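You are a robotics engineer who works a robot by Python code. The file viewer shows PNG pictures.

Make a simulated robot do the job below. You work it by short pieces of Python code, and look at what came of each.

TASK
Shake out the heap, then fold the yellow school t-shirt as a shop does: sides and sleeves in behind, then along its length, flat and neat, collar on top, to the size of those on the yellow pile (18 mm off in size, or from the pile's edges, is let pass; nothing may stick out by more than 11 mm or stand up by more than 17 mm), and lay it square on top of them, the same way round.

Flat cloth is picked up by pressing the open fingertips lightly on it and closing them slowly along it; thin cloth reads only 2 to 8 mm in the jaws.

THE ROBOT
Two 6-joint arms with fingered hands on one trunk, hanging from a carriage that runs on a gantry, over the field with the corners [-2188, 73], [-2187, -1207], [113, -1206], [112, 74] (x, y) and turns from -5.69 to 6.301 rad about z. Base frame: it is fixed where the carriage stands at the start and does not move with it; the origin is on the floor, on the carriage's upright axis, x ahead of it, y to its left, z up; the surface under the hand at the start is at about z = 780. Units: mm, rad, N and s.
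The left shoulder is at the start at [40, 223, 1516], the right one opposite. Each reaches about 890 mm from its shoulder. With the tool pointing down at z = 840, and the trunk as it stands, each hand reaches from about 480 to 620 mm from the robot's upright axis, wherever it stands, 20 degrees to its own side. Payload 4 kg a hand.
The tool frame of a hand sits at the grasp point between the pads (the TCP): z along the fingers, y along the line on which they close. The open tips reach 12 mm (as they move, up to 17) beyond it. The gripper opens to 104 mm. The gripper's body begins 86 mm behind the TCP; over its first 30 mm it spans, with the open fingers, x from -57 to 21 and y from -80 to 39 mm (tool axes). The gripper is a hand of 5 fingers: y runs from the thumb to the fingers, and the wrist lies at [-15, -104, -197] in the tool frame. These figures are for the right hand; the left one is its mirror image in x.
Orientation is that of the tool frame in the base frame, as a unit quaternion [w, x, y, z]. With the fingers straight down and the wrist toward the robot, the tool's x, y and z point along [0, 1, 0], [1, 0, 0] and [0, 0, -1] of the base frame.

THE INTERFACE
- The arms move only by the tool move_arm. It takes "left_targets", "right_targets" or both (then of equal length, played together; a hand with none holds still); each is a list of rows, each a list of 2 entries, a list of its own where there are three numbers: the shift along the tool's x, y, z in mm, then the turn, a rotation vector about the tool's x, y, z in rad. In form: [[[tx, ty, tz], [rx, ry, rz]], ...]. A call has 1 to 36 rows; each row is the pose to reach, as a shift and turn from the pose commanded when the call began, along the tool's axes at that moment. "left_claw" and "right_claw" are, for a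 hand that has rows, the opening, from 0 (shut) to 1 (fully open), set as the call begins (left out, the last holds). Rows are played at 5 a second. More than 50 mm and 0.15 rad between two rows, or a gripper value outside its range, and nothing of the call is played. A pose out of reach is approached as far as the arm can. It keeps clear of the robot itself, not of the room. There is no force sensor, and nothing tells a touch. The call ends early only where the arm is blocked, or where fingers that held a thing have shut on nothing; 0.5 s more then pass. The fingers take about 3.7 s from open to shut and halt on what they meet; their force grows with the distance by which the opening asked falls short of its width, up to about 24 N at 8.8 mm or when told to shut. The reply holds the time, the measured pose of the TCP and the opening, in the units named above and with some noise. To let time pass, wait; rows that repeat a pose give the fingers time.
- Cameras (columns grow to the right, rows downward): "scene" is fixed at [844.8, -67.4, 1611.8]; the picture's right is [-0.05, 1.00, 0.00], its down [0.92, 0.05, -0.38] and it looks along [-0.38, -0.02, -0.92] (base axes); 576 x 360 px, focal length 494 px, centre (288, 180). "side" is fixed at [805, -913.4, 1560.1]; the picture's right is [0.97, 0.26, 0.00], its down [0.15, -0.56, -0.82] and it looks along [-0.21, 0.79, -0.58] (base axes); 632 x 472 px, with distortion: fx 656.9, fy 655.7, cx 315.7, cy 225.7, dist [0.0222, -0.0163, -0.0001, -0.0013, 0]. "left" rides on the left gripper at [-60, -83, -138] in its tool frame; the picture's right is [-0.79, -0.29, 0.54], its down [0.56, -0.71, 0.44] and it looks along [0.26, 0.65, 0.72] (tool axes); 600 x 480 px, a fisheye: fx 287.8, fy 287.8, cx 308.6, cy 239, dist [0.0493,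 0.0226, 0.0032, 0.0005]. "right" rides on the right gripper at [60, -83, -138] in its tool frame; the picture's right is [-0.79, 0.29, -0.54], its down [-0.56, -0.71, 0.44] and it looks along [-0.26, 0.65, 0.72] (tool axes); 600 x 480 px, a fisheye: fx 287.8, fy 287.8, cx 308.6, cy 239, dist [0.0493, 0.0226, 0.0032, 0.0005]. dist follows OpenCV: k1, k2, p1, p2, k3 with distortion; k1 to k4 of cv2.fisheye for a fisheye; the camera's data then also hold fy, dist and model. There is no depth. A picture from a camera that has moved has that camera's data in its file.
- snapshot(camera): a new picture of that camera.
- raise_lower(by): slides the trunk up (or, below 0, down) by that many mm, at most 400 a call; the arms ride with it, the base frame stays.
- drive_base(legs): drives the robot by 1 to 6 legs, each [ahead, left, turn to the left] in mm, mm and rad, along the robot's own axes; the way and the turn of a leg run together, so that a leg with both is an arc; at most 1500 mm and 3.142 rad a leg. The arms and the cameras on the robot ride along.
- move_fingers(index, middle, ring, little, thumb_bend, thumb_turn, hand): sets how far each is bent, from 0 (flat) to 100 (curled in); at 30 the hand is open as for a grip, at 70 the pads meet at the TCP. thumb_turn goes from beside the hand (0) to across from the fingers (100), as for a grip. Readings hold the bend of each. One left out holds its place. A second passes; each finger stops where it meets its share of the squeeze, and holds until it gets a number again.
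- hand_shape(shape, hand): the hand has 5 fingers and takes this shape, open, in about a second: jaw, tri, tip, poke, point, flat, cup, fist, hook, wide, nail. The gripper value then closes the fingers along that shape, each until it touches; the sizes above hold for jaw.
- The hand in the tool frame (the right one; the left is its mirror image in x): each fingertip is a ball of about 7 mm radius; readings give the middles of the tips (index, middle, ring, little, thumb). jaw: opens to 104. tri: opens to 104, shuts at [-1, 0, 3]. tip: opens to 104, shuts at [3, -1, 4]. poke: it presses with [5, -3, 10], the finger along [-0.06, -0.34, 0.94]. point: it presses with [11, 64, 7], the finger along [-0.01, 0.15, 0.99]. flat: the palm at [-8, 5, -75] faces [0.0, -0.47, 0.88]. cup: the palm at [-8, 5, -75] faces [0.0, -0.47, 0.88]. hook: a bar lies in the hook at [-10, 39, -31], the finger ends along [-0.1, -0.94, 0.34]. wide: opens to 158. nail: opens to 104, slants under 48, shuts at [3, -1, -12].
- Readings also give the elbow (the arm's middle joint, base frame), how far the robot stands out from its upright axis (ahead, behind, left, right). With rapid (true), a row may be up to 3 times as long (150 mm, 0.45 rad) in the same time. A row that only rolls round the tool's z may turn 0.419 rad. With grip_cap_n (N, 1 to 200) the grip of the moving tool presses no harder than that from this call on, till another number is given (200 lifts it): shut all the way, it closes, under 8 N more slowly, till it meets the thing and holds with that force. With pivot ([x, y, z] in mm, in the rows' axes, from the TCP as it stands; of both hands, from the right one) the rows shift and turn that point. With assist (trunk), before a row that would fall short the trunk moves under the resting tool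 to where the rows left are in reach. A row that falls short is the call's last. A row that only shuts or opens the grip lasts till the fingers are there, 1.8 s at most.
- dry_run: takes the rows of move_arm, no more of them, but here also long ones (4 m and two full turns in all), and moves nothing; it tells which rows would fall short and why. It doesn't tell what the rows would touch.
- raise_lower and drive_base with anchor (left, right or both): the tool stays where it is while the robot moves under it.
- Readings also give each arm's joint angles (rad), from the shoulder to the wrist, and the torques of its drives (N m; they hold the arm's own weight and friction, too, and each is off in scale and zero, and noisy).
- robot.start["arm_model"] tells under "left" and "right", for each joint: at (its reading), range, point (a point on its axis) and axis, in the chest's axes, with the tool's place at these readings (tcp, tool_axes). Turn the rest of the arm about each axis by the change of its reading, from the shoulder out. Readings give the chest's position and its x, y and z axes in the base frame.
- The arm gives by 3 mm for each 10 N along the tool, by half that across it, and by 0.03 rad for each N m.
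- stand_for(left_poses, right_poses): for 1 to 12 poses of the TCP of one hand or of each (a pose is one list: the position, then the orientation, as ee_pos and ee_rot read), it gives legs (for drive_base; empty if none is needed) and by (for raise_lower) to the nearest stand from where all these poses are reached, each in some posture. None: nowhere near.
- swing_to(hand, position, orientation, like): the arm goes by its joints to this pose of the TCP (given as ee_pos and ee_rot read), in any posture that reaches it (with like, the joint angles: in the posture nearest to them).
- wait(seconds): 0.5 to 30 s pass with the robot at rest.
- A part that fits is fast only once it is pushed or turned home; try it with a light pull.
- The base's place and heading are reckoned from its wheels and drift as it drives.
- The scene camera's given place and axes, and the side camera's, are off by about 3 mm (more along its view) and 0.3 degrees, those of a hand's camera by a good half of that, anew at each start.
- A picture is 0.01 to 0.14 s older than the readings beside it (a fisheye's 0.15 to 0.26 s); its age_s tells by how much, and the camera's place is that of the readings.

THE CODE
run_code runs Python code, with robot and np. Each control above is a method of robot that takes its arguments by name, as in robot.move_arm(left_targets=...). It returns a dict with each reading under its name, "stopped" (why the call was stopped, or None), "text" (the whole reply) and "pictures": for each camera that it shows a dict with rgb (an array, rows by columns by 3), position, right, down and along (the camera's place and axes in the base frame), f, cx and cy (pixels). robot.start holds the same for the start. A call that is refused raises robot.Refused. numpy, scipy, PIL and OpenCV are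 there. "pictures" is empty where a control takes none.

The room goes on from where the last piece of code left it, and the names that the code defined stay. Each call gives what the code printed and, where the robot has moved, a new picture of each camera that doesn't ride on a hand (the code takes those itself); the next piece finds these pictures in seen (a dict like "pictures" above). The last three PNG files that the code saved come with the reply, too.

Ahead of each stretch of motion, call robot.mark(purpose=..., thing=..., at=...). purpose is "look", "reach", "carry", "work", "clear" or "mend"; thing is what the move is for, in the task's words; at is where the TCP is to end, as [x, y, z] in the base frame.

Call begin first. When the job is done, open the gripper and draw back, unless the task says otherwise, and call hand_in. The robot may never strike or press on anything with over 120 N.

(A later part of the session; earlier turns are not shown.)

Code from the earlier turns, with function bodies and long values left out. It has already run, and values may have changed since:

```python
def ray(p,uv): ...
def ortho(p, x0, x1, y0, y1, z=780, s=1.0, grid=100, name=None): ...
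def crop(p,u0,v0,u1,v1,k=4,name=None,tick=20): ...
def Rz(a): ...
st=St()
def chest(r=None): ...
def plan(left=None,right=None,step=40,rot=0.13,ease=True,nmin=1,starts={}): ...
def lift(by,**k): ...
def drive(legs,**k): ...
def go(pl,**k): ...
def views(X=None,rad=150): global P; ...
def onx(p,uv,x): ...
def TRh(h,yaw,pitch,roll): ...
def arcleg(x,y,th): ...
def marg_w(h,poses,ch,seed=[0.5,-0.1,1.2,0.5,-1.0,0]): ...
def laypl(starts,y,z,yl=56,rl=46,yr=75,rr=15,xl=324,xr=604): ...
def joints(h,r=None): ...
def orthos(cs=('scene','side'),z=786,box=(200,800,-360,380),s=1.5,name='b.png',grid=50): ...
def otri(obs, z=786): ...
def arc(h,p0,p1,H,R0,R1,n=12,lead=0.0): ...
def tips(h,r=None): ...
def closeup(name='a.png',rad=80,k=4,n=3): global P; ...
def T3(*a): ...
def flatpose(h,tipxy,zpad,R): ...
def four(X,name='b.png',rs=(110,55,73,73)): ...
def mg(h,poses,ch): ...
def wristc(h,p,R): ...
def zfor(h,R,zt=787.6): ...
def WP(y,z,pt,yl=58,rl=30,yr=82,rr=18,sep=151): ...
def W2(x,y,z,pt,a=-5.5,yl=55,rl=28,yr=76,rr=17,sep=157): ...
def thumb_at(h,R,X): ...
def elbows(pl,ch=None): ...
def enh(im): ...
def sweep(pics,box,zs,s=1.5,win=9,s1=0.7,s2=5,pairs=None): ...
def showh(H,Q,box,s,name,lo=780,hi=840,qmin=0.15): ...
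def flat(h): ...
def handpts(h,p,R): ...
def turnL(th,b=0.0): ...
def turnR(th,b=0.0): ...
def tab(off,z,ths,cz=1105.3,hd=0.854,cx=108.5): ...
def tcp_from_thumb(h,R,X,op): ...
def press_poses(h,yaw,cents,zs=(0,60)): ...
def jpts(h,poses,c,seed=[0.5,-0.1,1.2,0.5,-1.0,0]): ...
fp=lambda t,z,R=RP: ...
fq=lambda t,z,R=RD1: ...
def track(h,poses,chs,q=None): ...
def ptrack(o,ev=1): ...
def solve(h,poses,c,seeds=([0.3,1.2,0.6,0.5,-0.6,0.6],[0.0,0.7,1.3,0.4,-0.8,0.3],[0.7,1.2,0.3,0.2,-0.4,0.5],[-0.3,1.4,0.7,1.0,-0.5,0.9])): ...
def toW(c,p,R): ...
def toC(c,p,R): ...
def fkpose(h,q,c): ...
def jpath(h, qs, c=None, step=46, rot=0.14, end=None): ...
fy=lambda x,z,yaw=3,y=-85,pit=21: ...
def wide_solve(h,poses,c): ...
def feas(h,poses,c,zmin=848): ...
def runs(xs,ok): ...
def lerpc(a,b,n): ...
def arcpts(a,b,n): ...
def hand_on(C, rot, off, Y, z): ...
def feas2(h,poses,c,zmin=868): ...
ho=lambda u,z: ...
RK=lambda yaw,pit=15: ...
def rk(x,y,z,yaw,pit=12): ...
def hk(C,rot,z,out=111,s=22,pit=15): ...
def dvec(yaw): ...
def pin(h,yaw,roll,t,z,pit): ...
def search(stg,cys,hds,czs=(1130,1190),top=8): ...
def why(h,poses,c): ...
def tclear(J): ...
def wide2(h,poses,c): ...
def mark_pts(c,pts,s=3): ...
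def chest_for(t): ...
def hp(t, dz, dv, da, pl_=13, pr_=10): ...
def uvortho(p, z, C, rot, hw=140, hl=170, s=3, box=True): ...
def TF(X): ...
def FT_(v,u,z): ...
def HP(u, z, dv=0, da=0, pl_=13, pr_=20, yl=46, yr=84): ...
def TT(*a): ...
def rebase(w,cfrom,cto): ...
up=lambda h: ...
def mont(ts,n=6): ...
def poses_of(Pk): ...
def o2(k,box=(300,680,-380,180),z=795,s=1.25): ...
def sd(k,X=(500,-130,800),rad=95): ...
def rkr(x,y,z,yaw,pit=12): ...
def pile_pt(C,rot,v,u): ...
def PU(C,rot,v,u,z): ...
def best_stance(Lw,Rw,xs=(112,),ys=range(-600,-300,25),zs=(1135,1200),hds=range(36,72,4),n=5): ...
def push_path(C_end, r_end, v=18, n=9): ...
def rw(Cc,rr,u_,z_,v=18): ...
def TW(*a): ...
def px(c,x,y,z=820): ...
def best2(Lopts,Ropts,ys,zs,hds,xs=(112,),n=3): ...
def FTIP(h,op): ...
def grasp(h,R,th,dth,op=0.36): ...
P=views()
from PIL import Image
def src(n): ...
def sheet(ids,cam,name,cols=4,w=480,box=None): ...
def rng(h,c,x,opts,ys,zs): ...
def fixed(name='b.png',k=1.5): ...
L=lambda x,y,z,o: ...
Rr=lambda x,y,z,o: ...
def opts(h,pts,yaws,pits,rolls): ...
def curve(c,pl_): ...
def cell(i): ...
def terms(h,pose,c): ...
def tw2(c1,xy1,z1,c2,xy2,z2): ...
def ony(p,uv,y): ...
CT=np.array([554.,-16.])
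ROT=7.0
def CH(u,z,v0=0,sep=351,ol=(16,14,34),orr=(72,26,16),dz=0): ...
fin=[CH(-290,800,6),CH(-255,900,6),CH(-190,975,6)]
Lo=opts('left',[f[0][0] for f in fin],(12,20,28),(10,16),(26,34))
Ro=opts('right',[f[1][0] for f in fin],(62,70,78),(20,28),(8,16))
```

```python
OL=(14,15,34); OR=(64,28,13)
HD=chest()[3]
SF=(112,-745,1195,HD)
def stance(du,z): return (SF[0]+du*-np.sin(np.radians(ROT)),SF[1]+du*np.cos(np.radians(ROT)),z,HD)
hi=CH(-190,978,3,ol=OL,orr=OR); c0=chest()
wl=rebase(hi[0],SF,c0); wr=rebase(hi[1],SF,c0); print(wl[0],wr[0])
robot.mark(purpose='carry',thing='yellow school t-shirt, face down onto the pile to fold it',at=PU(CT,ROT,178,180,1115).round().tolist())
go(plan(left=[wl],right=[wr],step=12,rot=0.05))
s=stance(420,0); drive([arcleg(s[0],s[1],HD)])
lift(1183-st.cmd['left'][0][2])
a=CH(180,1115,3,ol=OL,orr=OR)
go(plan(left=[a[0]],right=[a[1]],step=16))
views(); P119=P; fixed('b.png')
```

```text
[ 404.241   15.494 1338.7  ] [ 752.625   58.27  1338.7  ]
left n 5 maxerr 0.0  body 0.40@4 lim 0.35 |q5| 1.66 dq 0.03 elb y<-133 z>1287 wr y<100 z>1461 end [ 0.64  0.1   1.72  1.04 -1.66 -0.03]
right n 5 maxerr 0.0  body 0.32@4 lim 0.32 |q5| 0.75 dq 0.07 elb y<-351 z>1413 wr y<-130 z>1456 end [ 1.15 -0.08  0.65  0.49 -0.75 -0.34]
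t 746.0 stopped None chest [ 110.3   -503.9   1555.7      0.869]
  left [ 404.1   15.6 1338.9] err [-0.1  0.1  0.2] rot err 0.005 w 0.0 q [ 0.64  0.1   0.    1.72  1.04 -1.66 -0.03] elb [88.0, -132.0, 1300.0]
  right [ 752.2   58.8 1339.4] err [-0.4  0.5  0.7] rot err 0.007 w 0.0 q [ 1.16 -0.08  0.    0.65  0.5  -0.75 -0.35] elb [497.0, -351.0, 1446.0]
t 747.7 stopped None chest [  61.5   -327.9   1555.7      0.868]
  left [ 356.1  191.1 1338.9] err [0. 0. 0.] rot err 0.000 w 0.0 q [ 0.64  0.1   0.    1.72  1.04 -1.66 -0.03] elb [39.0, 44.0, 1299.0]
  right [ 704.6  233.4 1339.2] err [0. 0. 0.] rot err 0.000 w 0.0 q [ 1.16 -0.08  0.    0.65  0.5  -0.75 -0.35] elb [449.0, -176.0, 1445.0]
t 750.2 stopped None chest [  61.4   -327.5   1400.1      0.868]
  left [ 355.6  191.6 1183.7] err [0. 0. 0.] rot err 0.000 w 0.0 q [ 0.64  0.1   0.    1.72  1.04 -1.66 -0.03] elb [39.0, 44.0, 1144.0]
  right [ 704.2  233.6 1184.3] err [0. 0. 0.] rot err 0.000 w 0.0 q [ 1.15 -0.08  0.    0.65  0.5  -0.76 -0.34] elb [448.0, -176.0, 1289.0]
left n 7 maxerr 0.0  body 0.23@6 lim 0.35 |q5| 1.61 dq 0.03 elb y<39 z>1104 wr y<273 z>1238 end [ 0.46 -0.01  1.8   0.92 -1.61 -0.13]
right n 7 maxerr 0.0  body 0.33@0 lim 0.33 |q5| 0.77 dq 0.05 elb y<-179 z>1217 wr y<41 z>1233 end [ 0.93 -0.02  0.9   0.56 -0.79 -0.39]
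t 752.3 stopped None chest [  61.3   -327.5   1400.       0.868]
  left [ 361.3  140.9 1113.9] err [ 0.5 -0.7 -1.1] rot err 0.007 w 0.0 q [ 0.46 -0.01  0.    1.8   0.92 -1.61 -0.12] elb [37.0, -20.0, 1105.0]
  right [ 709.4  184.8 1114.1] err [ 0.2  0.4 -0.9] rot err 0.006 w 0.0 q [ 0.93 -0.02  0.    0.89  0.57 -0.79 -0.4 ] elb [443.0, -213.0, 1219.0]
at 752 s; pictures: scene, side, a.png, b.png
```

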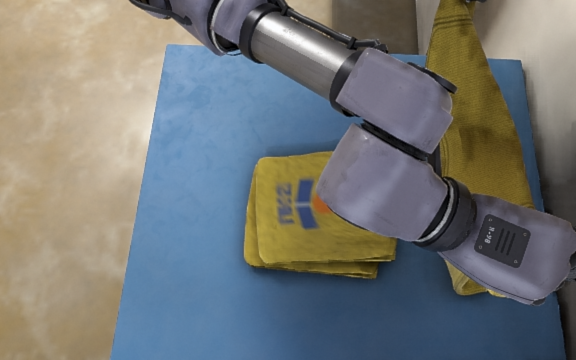

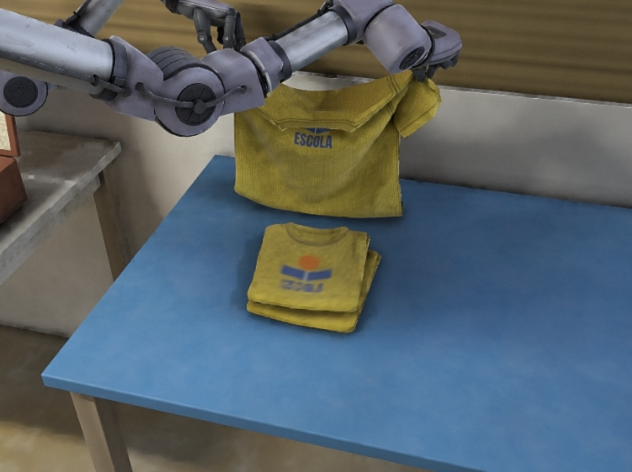

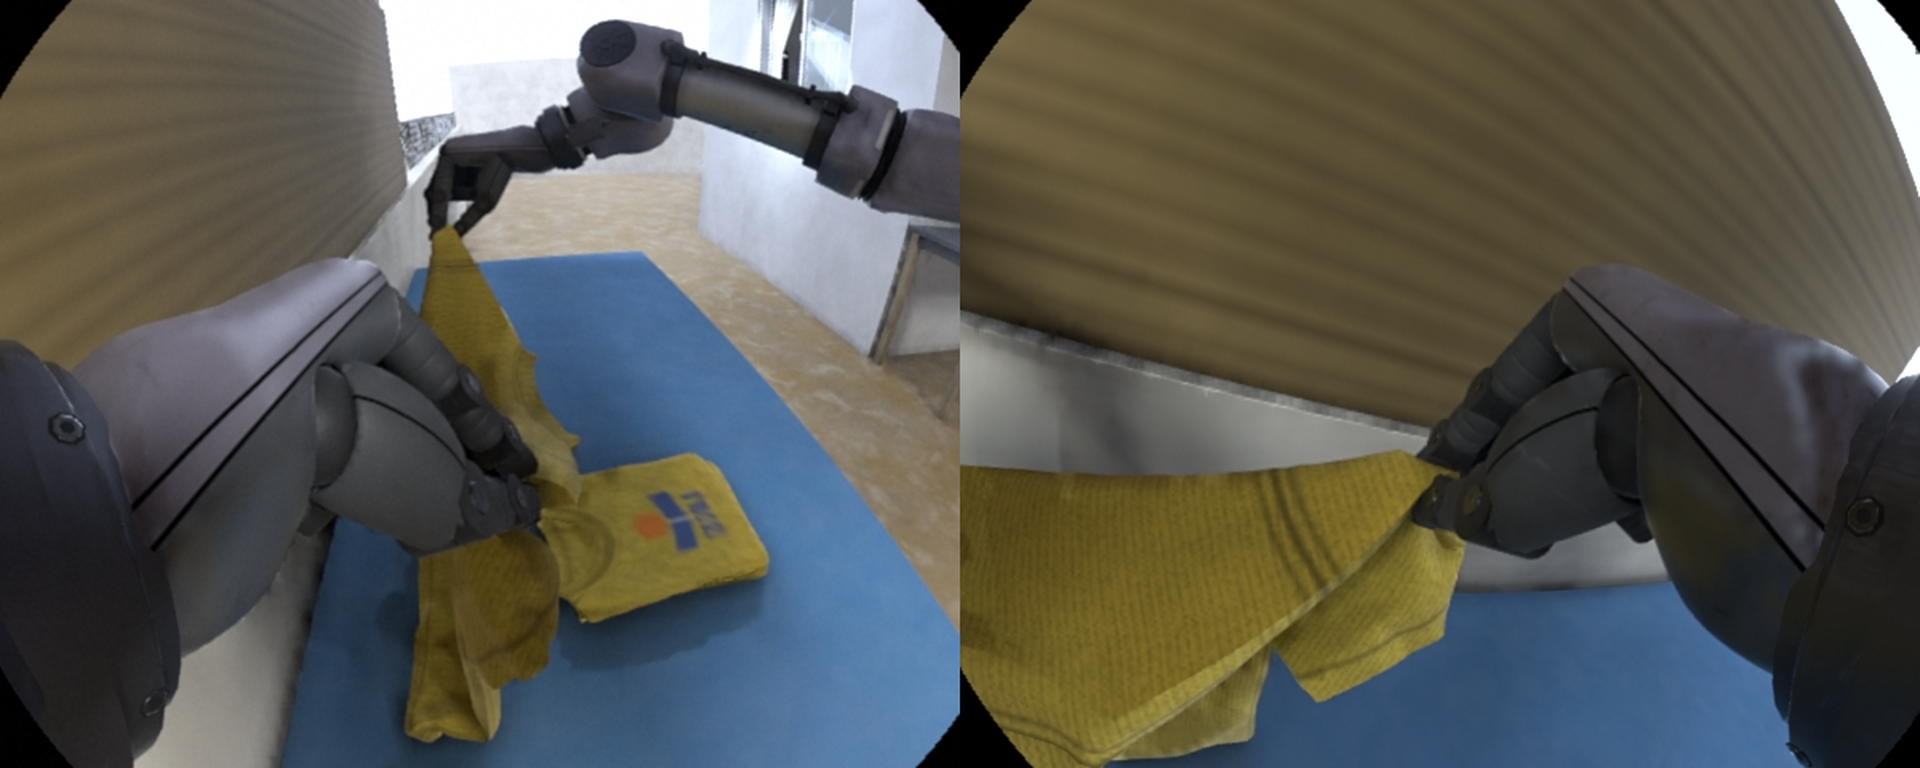

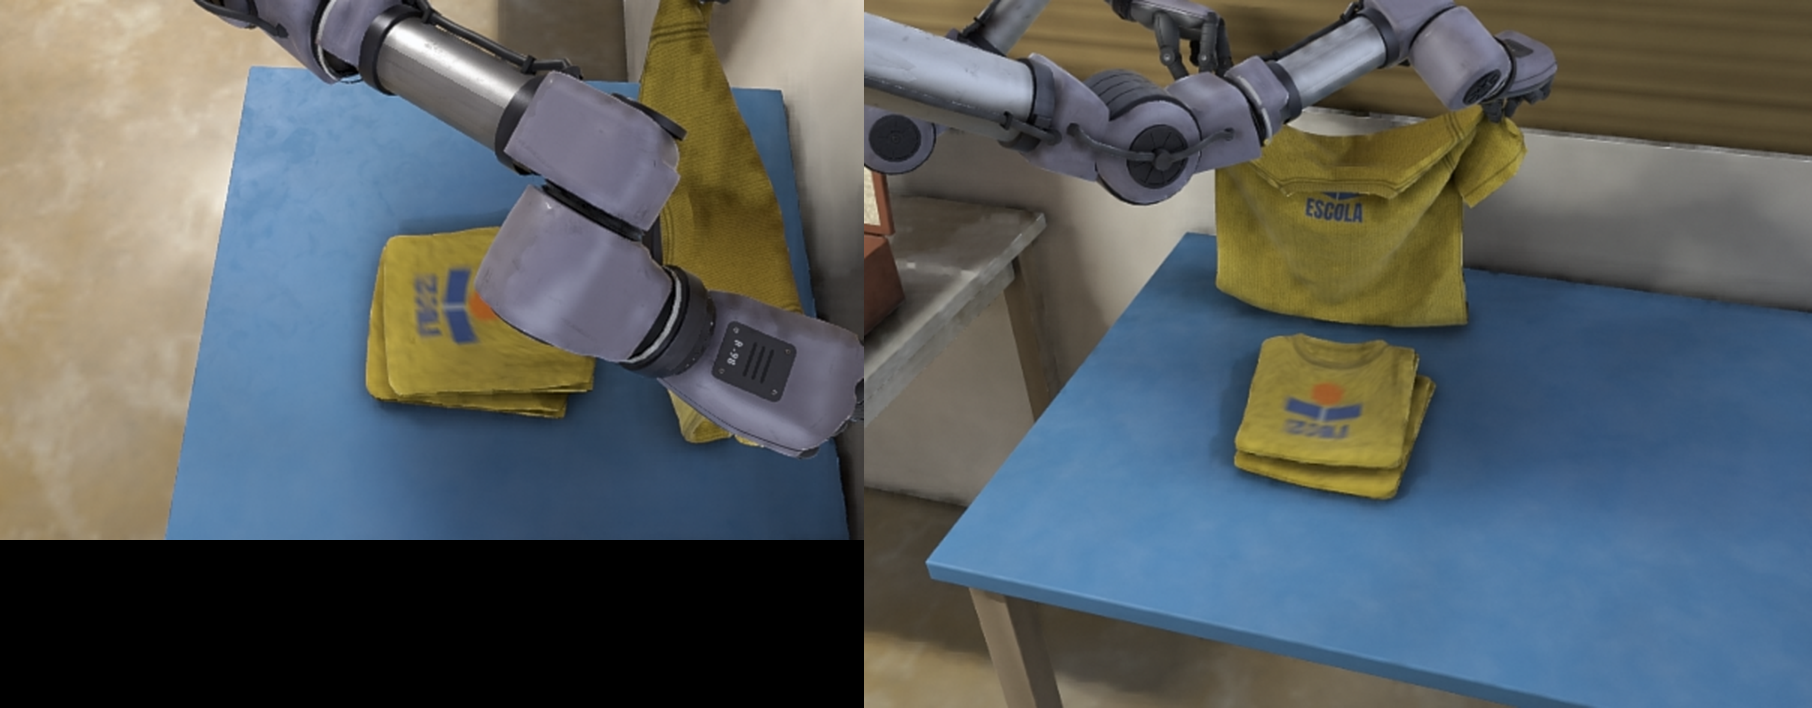

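```python
robot.mark(purpose='carry',thing='yellow school t-shirt, face down onto the pile to fold it',at=PU(CT,ROT,178,40,1015).round().tolist())
s=stance(280,0); drive([arcleg(s[0],s[1],HD)])
lift(-100)
views(); P120=P; fixed('b.png')
```

```text
t 754.2 stopped None chest [  77.8   -467.5   1400.       0.867]
  left [ 377.5    1.3 1114.5] err [0. 0. 0.] rot err 0.000 w 0.0 q [ 0.46 -0.01  0.    1.8   0.92 -1.61 -0.13] elb [52.1, -159.0, 1104.0]
  right [ 725.8   44.6 1114. ] err [0. 0. 0.] rot err 0.000 w 0.0 q [ 0.93 -0.02  0.    0.89  0.57 -0.79 -0.4 ] elb [459.0, -354.0, 1218.0]
t 756.0 stopped None chest [  78.    -467.9   1300.6      0.867]
  left [ 377.9    0.8 1014.9] err [0. 0. 0.] rot err 0.000 w 0.0 q [ 0.46 -0.01  0.    1.8   0.92 -1.61 -0.13] elb [52.0, -160.0, 1005.0]
  right [ 726.    44.4 1015.1] err [0. 0. 0.] rot err 0.000 w 0.0 q [ 0.93 -0.02  0.    0.89  0.57 -0.79 -0.39] elb [459.0, -354.0, 1119.0]
at 756 s; pictures: scene, side, a.png, b.png
```

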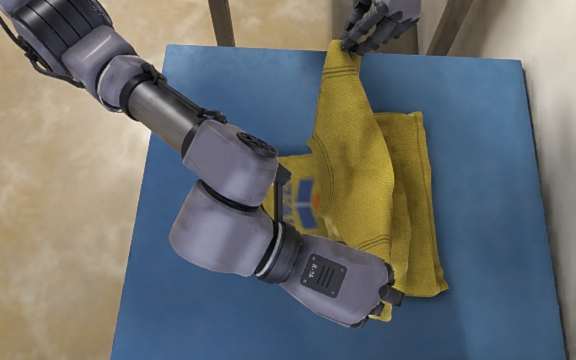

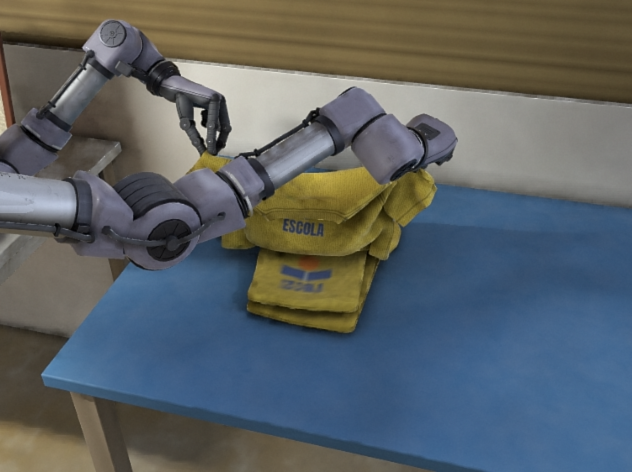

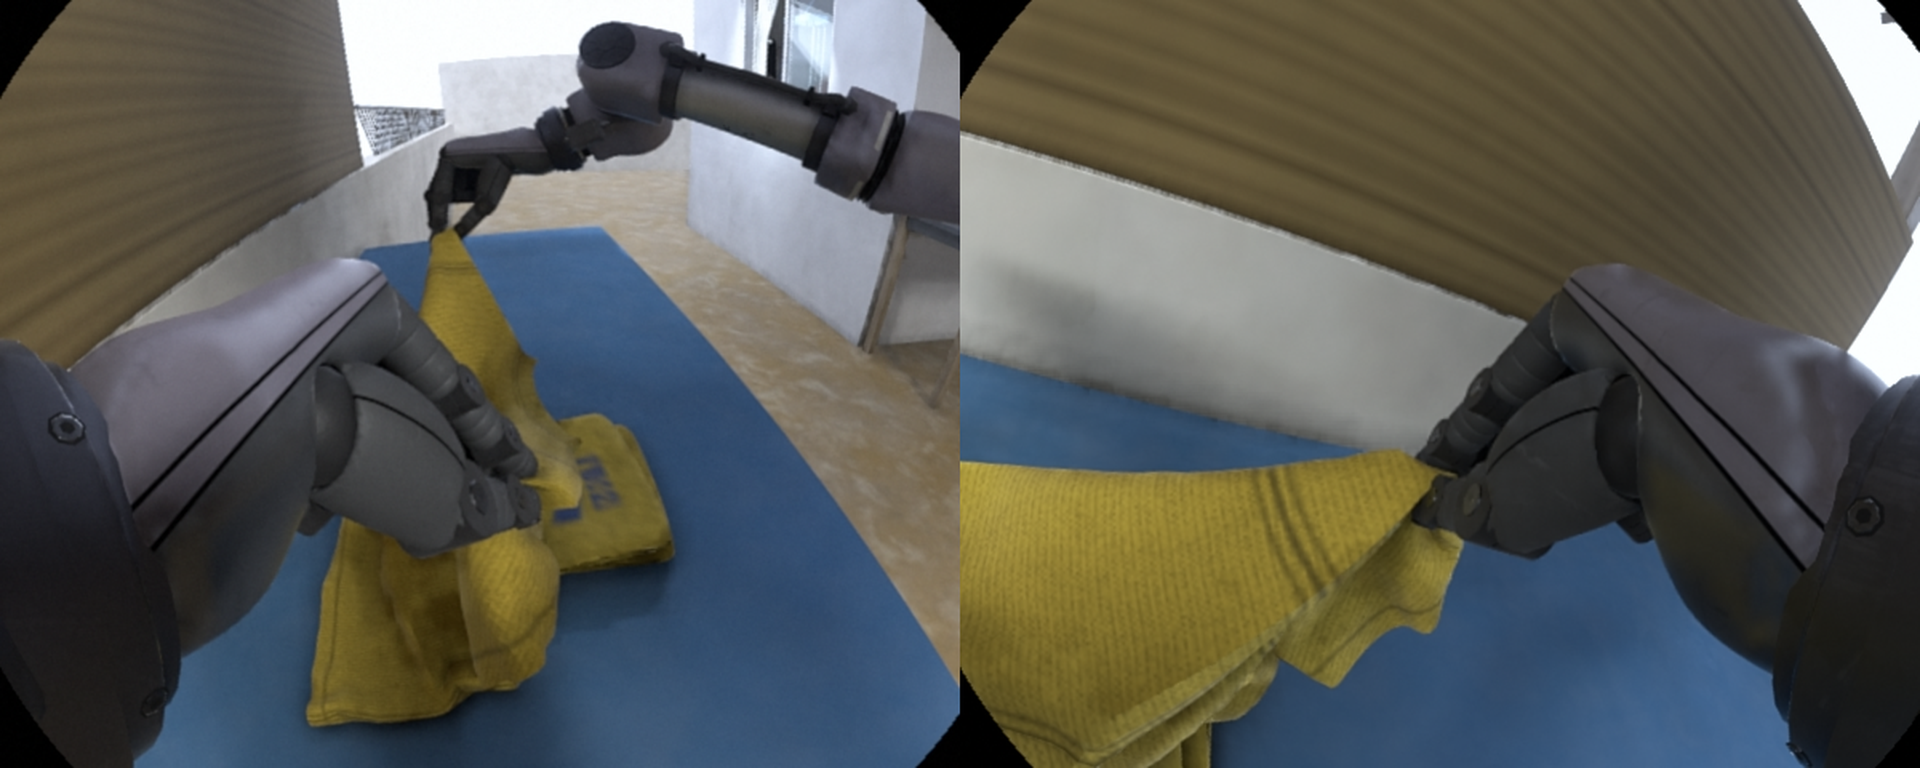

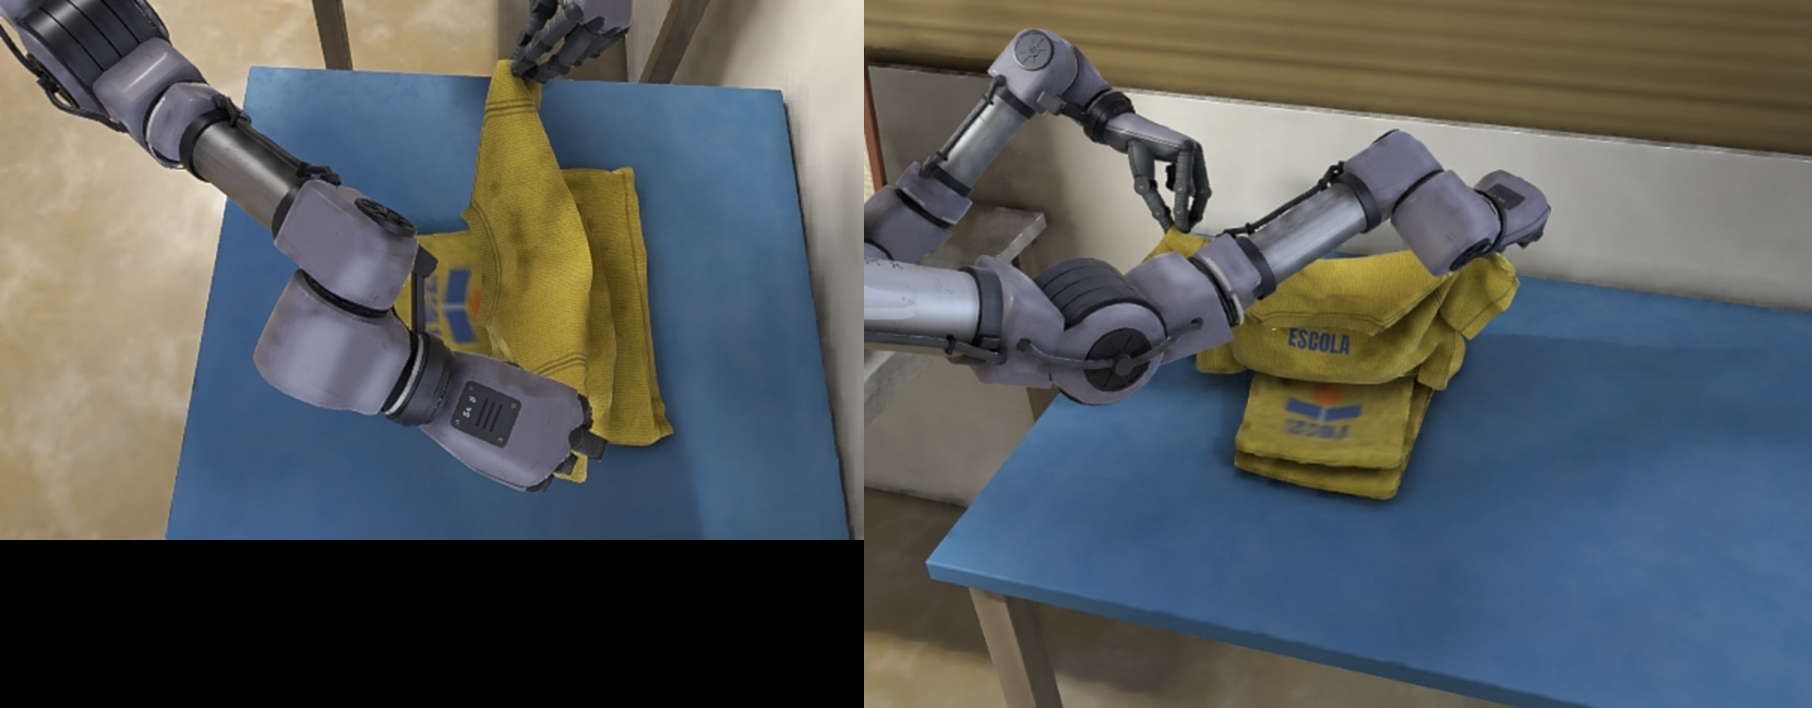

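```python
robot.mark(purpose='carry',thing='yellow school t-shirt, face down onto the pile to fold it',at=PU(CT,ROT,178,-230,920).round().tolist())
s=stance(110,0); drive([arcleg(s[0],s[1],HD)])
lift(-95)
s=stance(10,0); drive([arcleg(s[0],s[1],HD)])
views(); P121=P; fixed('c.png')
Image.fromarray(np.hstack([uvortho(P[c],826,CT,ROT,hw=230,hl=260,s=2) for c in ('scene','side')])).save('b.png')
```

```text
t 758.0 stopped None chest [  98.5  -635.7  1300.5     0.87]
  left [ 397.3 -166.2 1014.4] err [0. 0. 0.] rot err 0.000 w 0.0 q [ 0.45 -0.01  0.    1.8   0.92 -1.61 -0.13] elb [72.0, -328.0, 1005.0]
  right [ 745.2 -121.8 1014. ] err [0. 0. 0.] rot err 0.000 w 0.0 q [ 0.93 -0.02  0.    0.89  0.57 -0.79 -0.4 ] elb [480.0, -521.0, 1119.0]
t 759.7 stopped None chest [  98.8  -636.1  1205.8     0.87]
  left [ 397.8 -166.8  920. ] err [0. 0. 0.] rot err 0.000 w 0.0 q [ 0.46 -0.01  0.    1.8   0.92 -1.61 -0.13] elb [73.0, -328.0, 910.0]
  right [ 745.4 -122.2  919.8] err [0. 0. 0.] rot err 0.000 w 0.0 q [ 0.93 -0.02  0.    0.89  0.57 -0.79 -0.4 ] elb [480.0, -521.0, 1024.0]
t 761.4 stopped None chest [ 109.9  -734.1  1205.8     0.87]
  left [ 408.8 -264.7  919.6] err [0. 0. 0.] rot err 0.000 w 0.0 q [ 0.45 -0.01  0.    1.8   0.92 -1.61 -0.13] elb [84.0, -427.0, 910.0]
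  right [ 756.4 -220.1  919.2] err [0. 0. 0.] rot err 0.000 w 0.0 q [ 0.93 -0.02  0.    0.89  0.57 -0.79 -0.4 ] elb [491.0, -619.0, 1024.0]
at 762 s; pictures: scene, side, a.png, c.png, b.png
```

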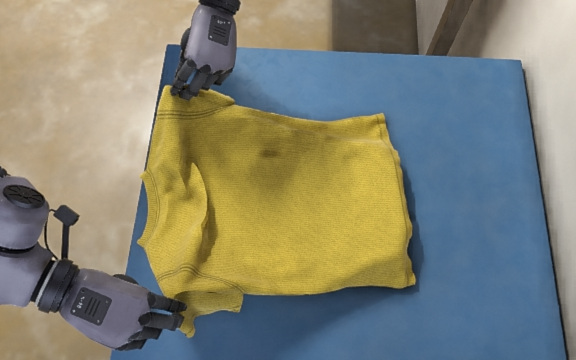

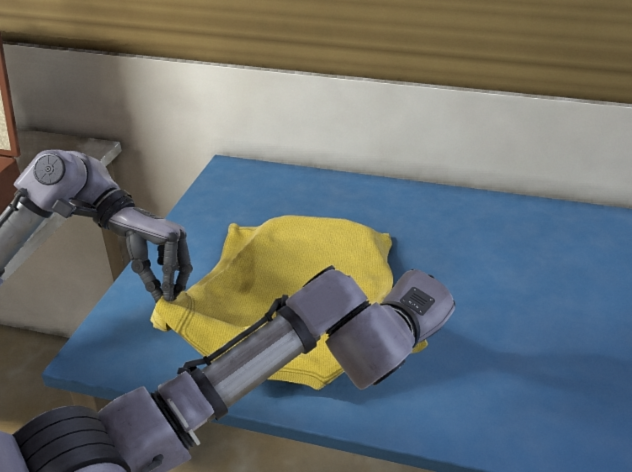

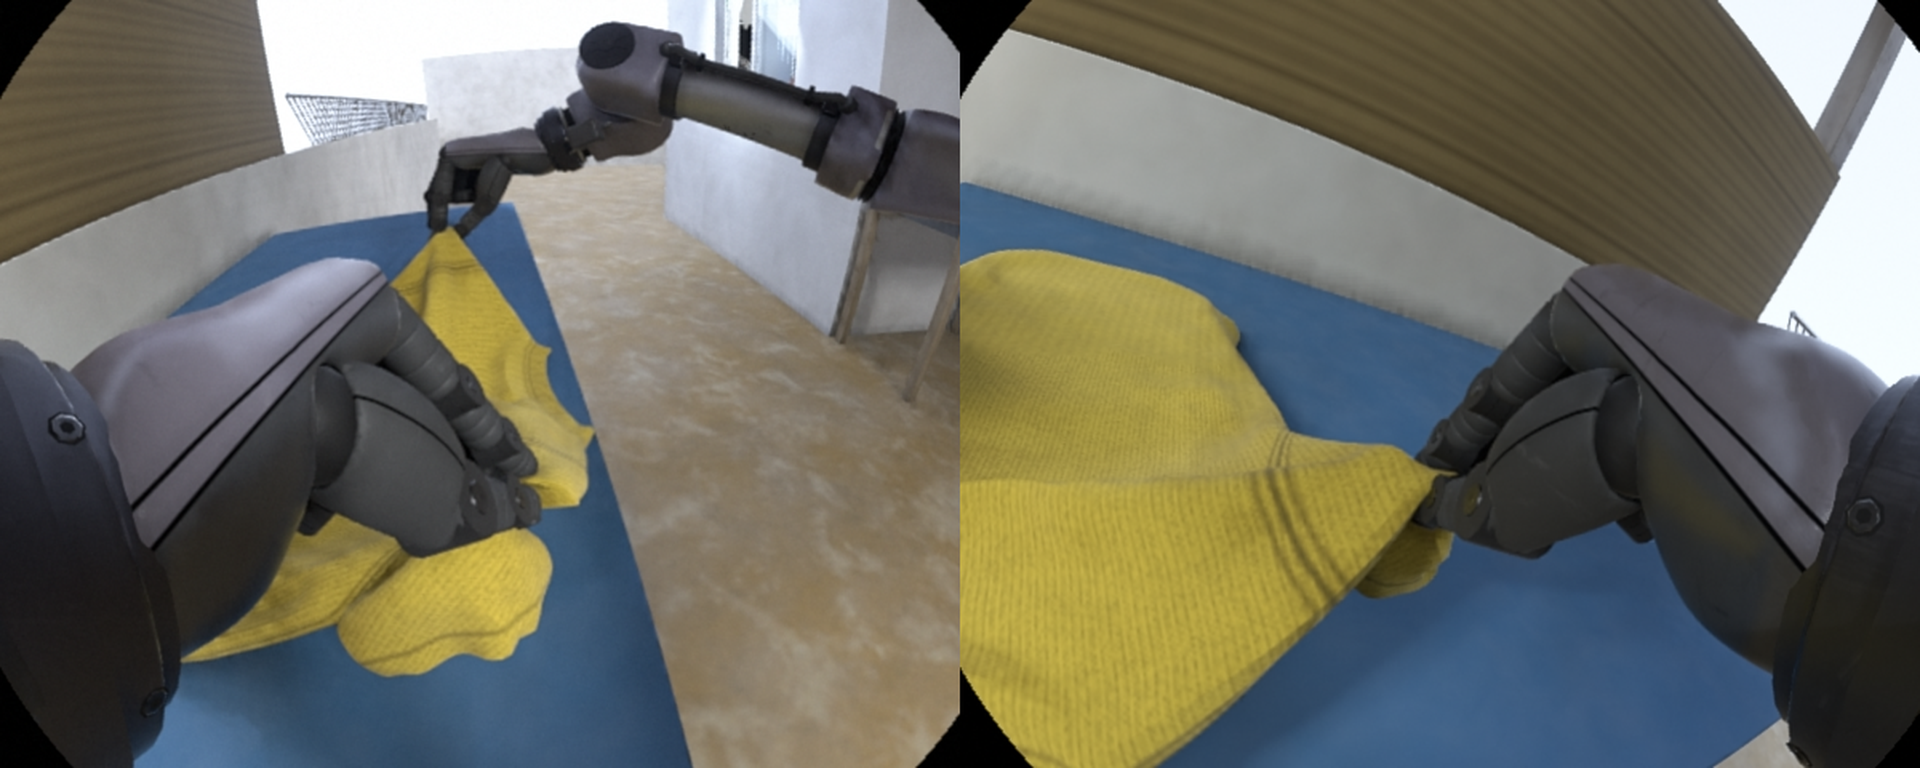

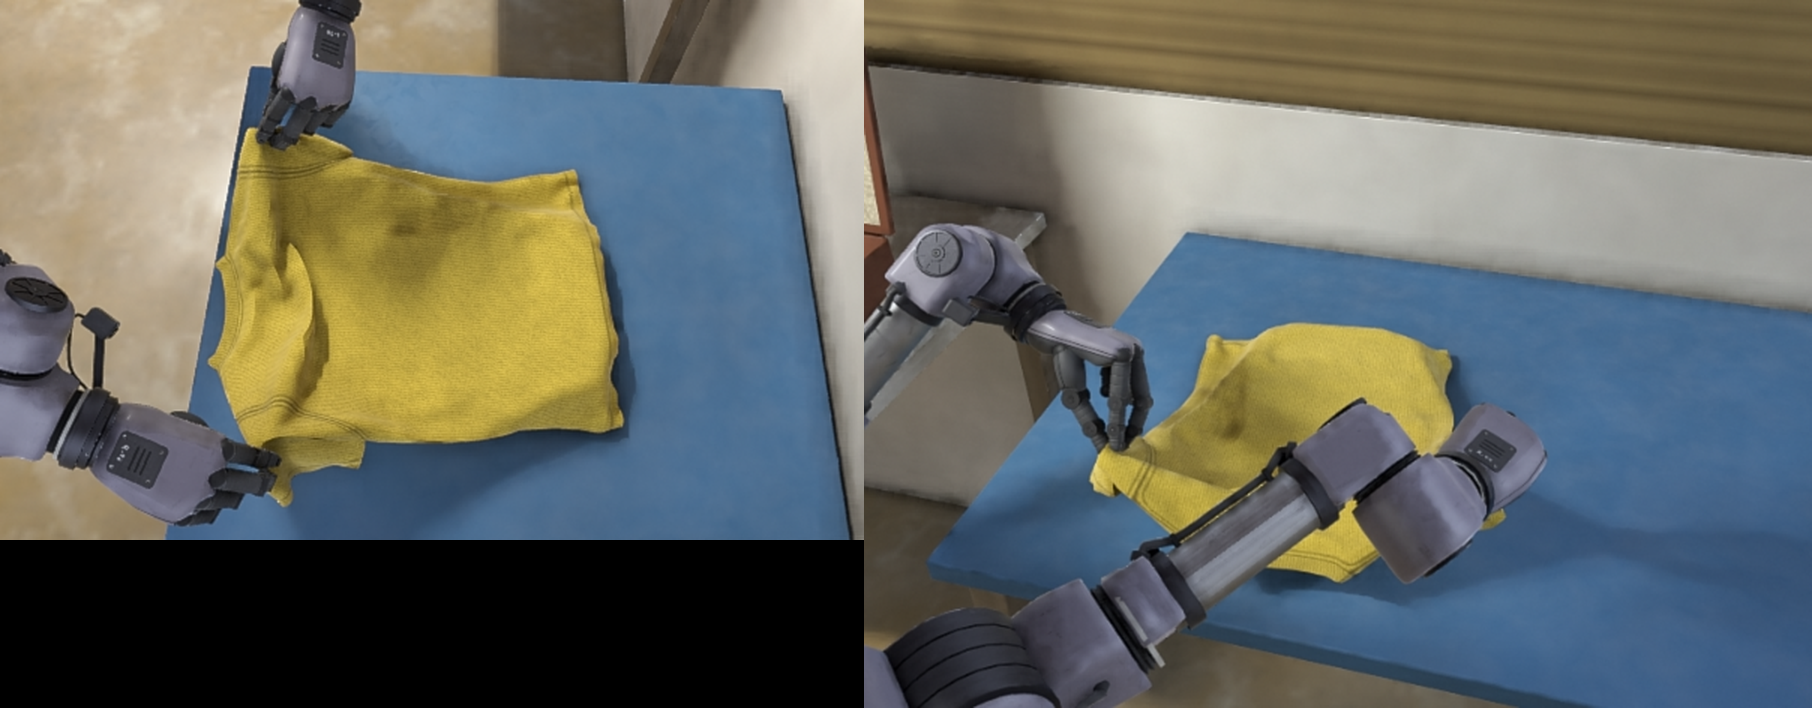

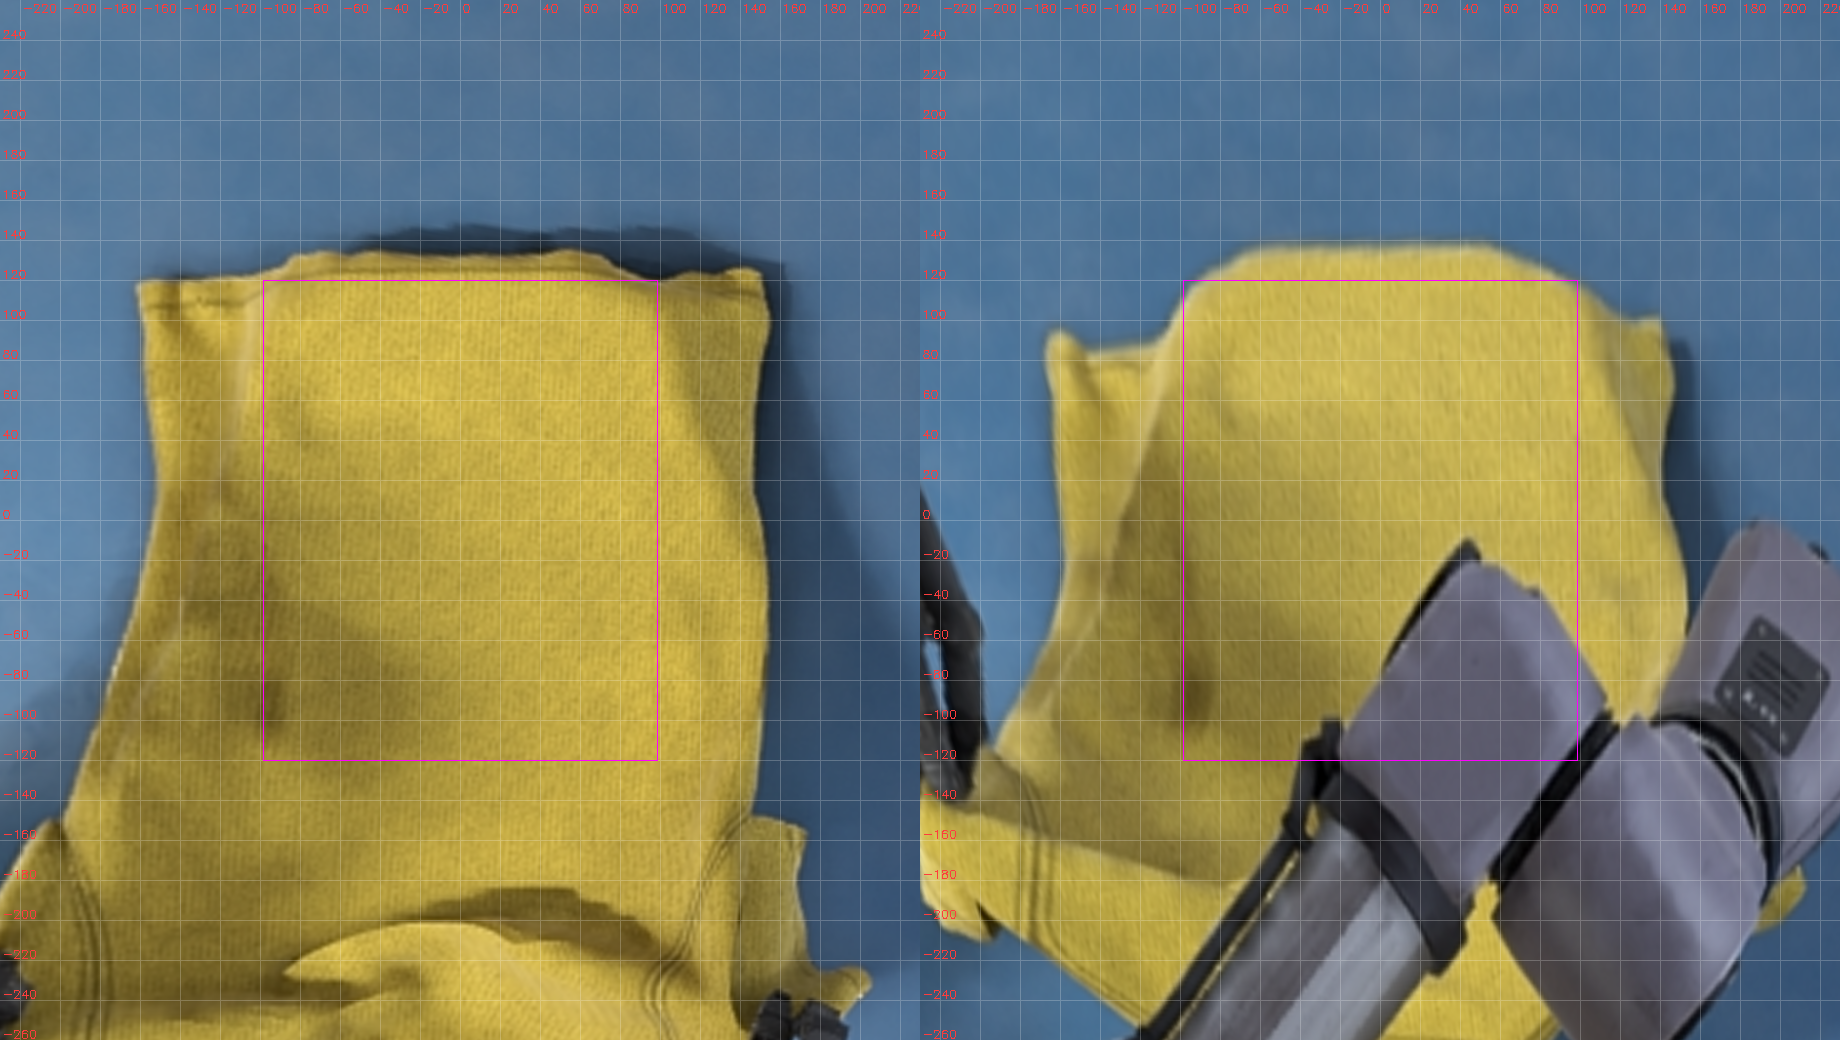

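```python
def VU(X): d=Rz(np.radians(ROT)).T@np.array([X[0]-CT[0],X[1]-CT[1],0.]); return np.array([d[0],d[1],X[2]]).round(1)
crop(P['scene'],120,70,290,350,5,'a.png'); crop(P['left'],180,180,400,440,5,'b.png'); crop(P['side'],140,280,440,400,6,'c.png')
```

```text
at 762 s; pictures: a.png, b.png, c.png
```

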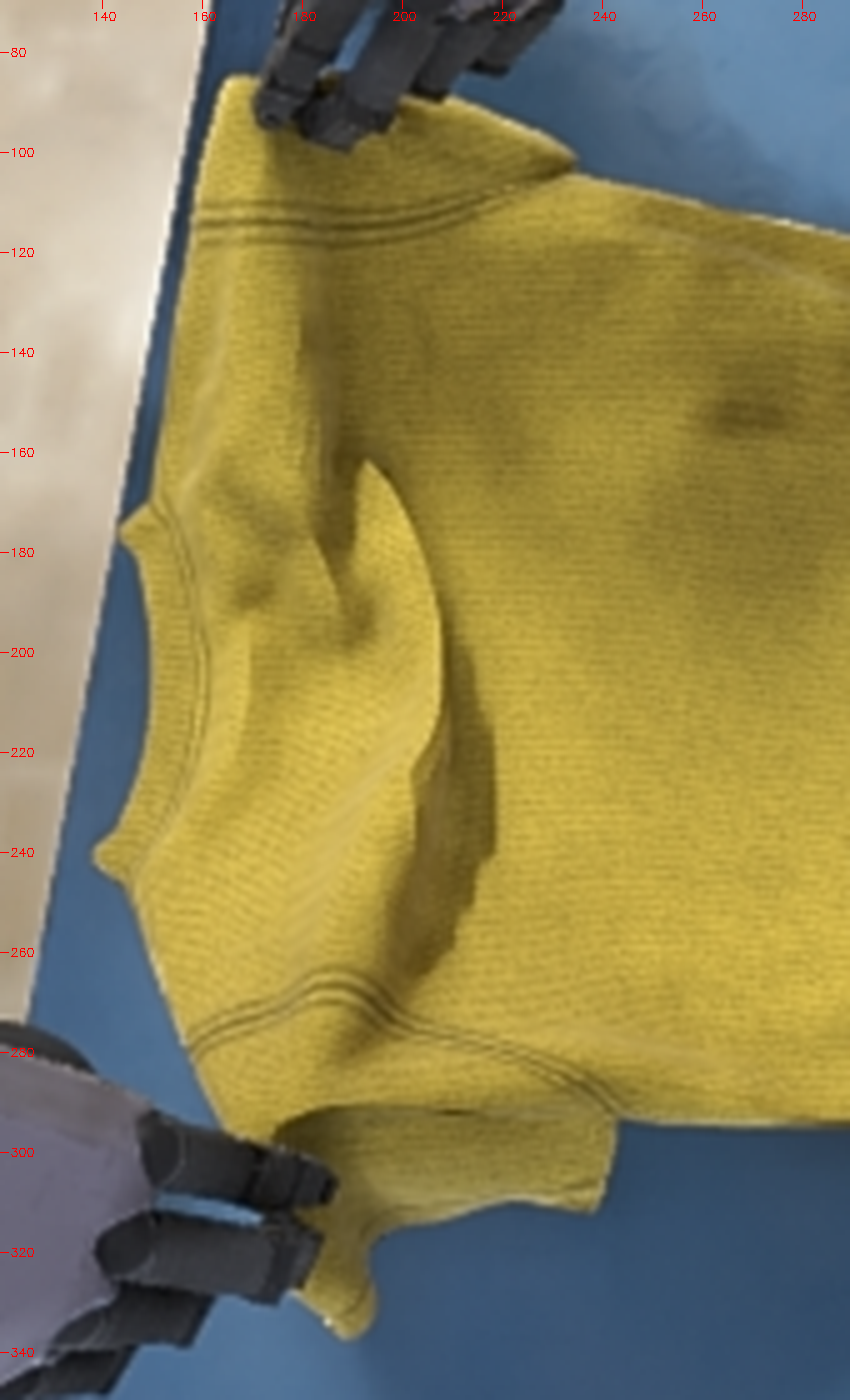

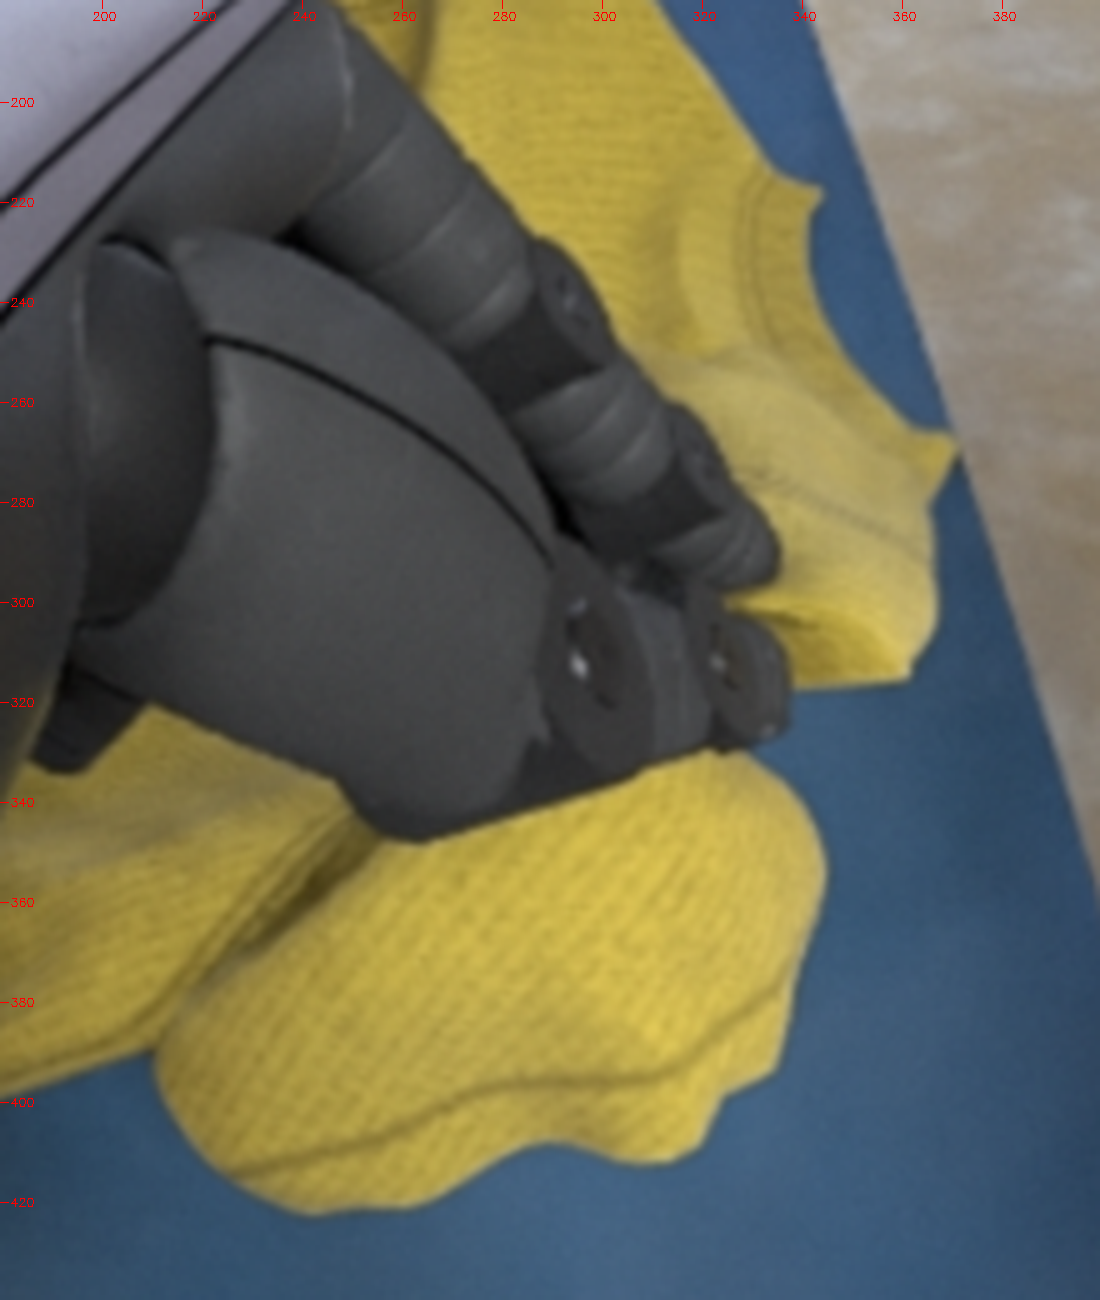

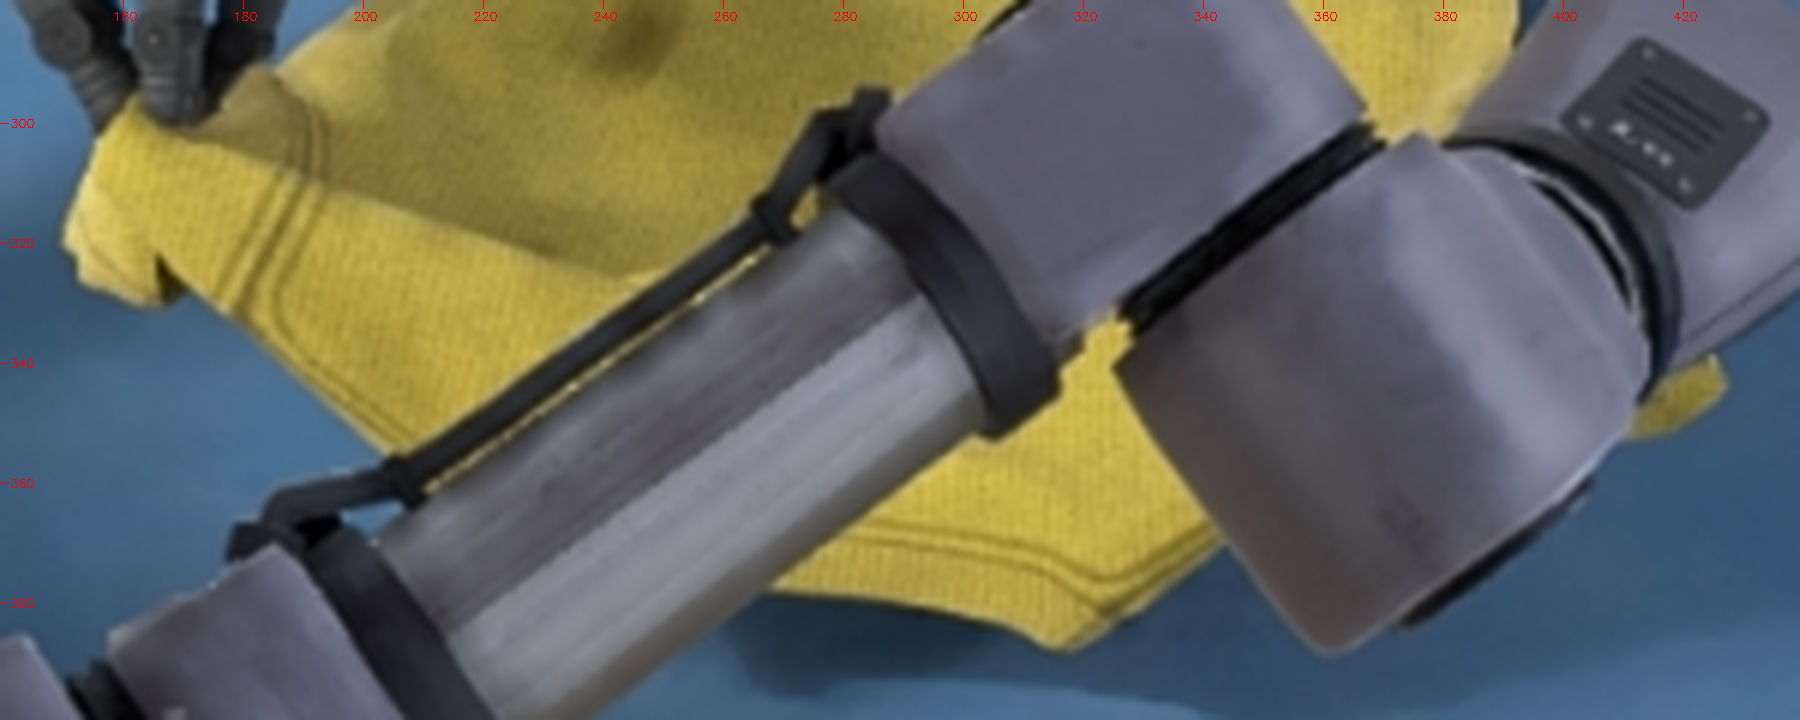

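```python
for nm,a in [('collar far',(('scene',138,241),('side',317,388),('left',344,217))),('collar near',(('scene',143,176),('left',371,268))),('far cuff top',(('scene',189,337),('side',427,343))),('near sh',(('scene',158,114),('side',180,331))),('near armpit',(('scene',234,104),('left',211,388))),('far armpit',(('scene',243,293),('right',203,268))),('hem near',(('scene',383,114),('side',233,224))),('hem far',(('scene',415,283),('side',389,235)))]:
    X,e=T3(*a); print(nm,X.round(),VU(X),np.round(e,1))
print('near cuff',TW(('side',152,322),('left',335,392)))
print(VU(st.cmd['left'][0]),VU(st.cmd['right'][0]))
```

```text
collar far [ 646. -316.  842.] [  55.  -308.7  841.7] [2.8 3.3 2.4]
collar near [ 530. -330.  837.] [ -62.2 -308.7  837.2] [0.1 0.1]
far cuff top [ 788. -213.  868.] [ 208.6 -223.9  867.7] [0.6 0.6]
near sh [ 442. -304.  893.] [-146.2 -272.2  893.3] [1.6 1.6]
near armpit [ 389. -185.  852.] [-184.5 -147.6  851.5] [1.5 1.5]
far armpit [ 717. -139.  865.] [ 146.8 -142.4  864.8] [5.2 5.2]
hem near [368.  87. 801.] [-171.6  125.   801.1] [1.1 1.1]
hem far [679. 133. 798.] [142.6 132.6 797.9] [1.4 1.4]
near cuff (array([ 377.5, -272.5,  863.3]), array([2.3, 2.3]))
[-174.4 -229.2  919.6] [ 176.  -227.2  919.2]
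at 762 s; pictures: none, as the robot has not moved
```

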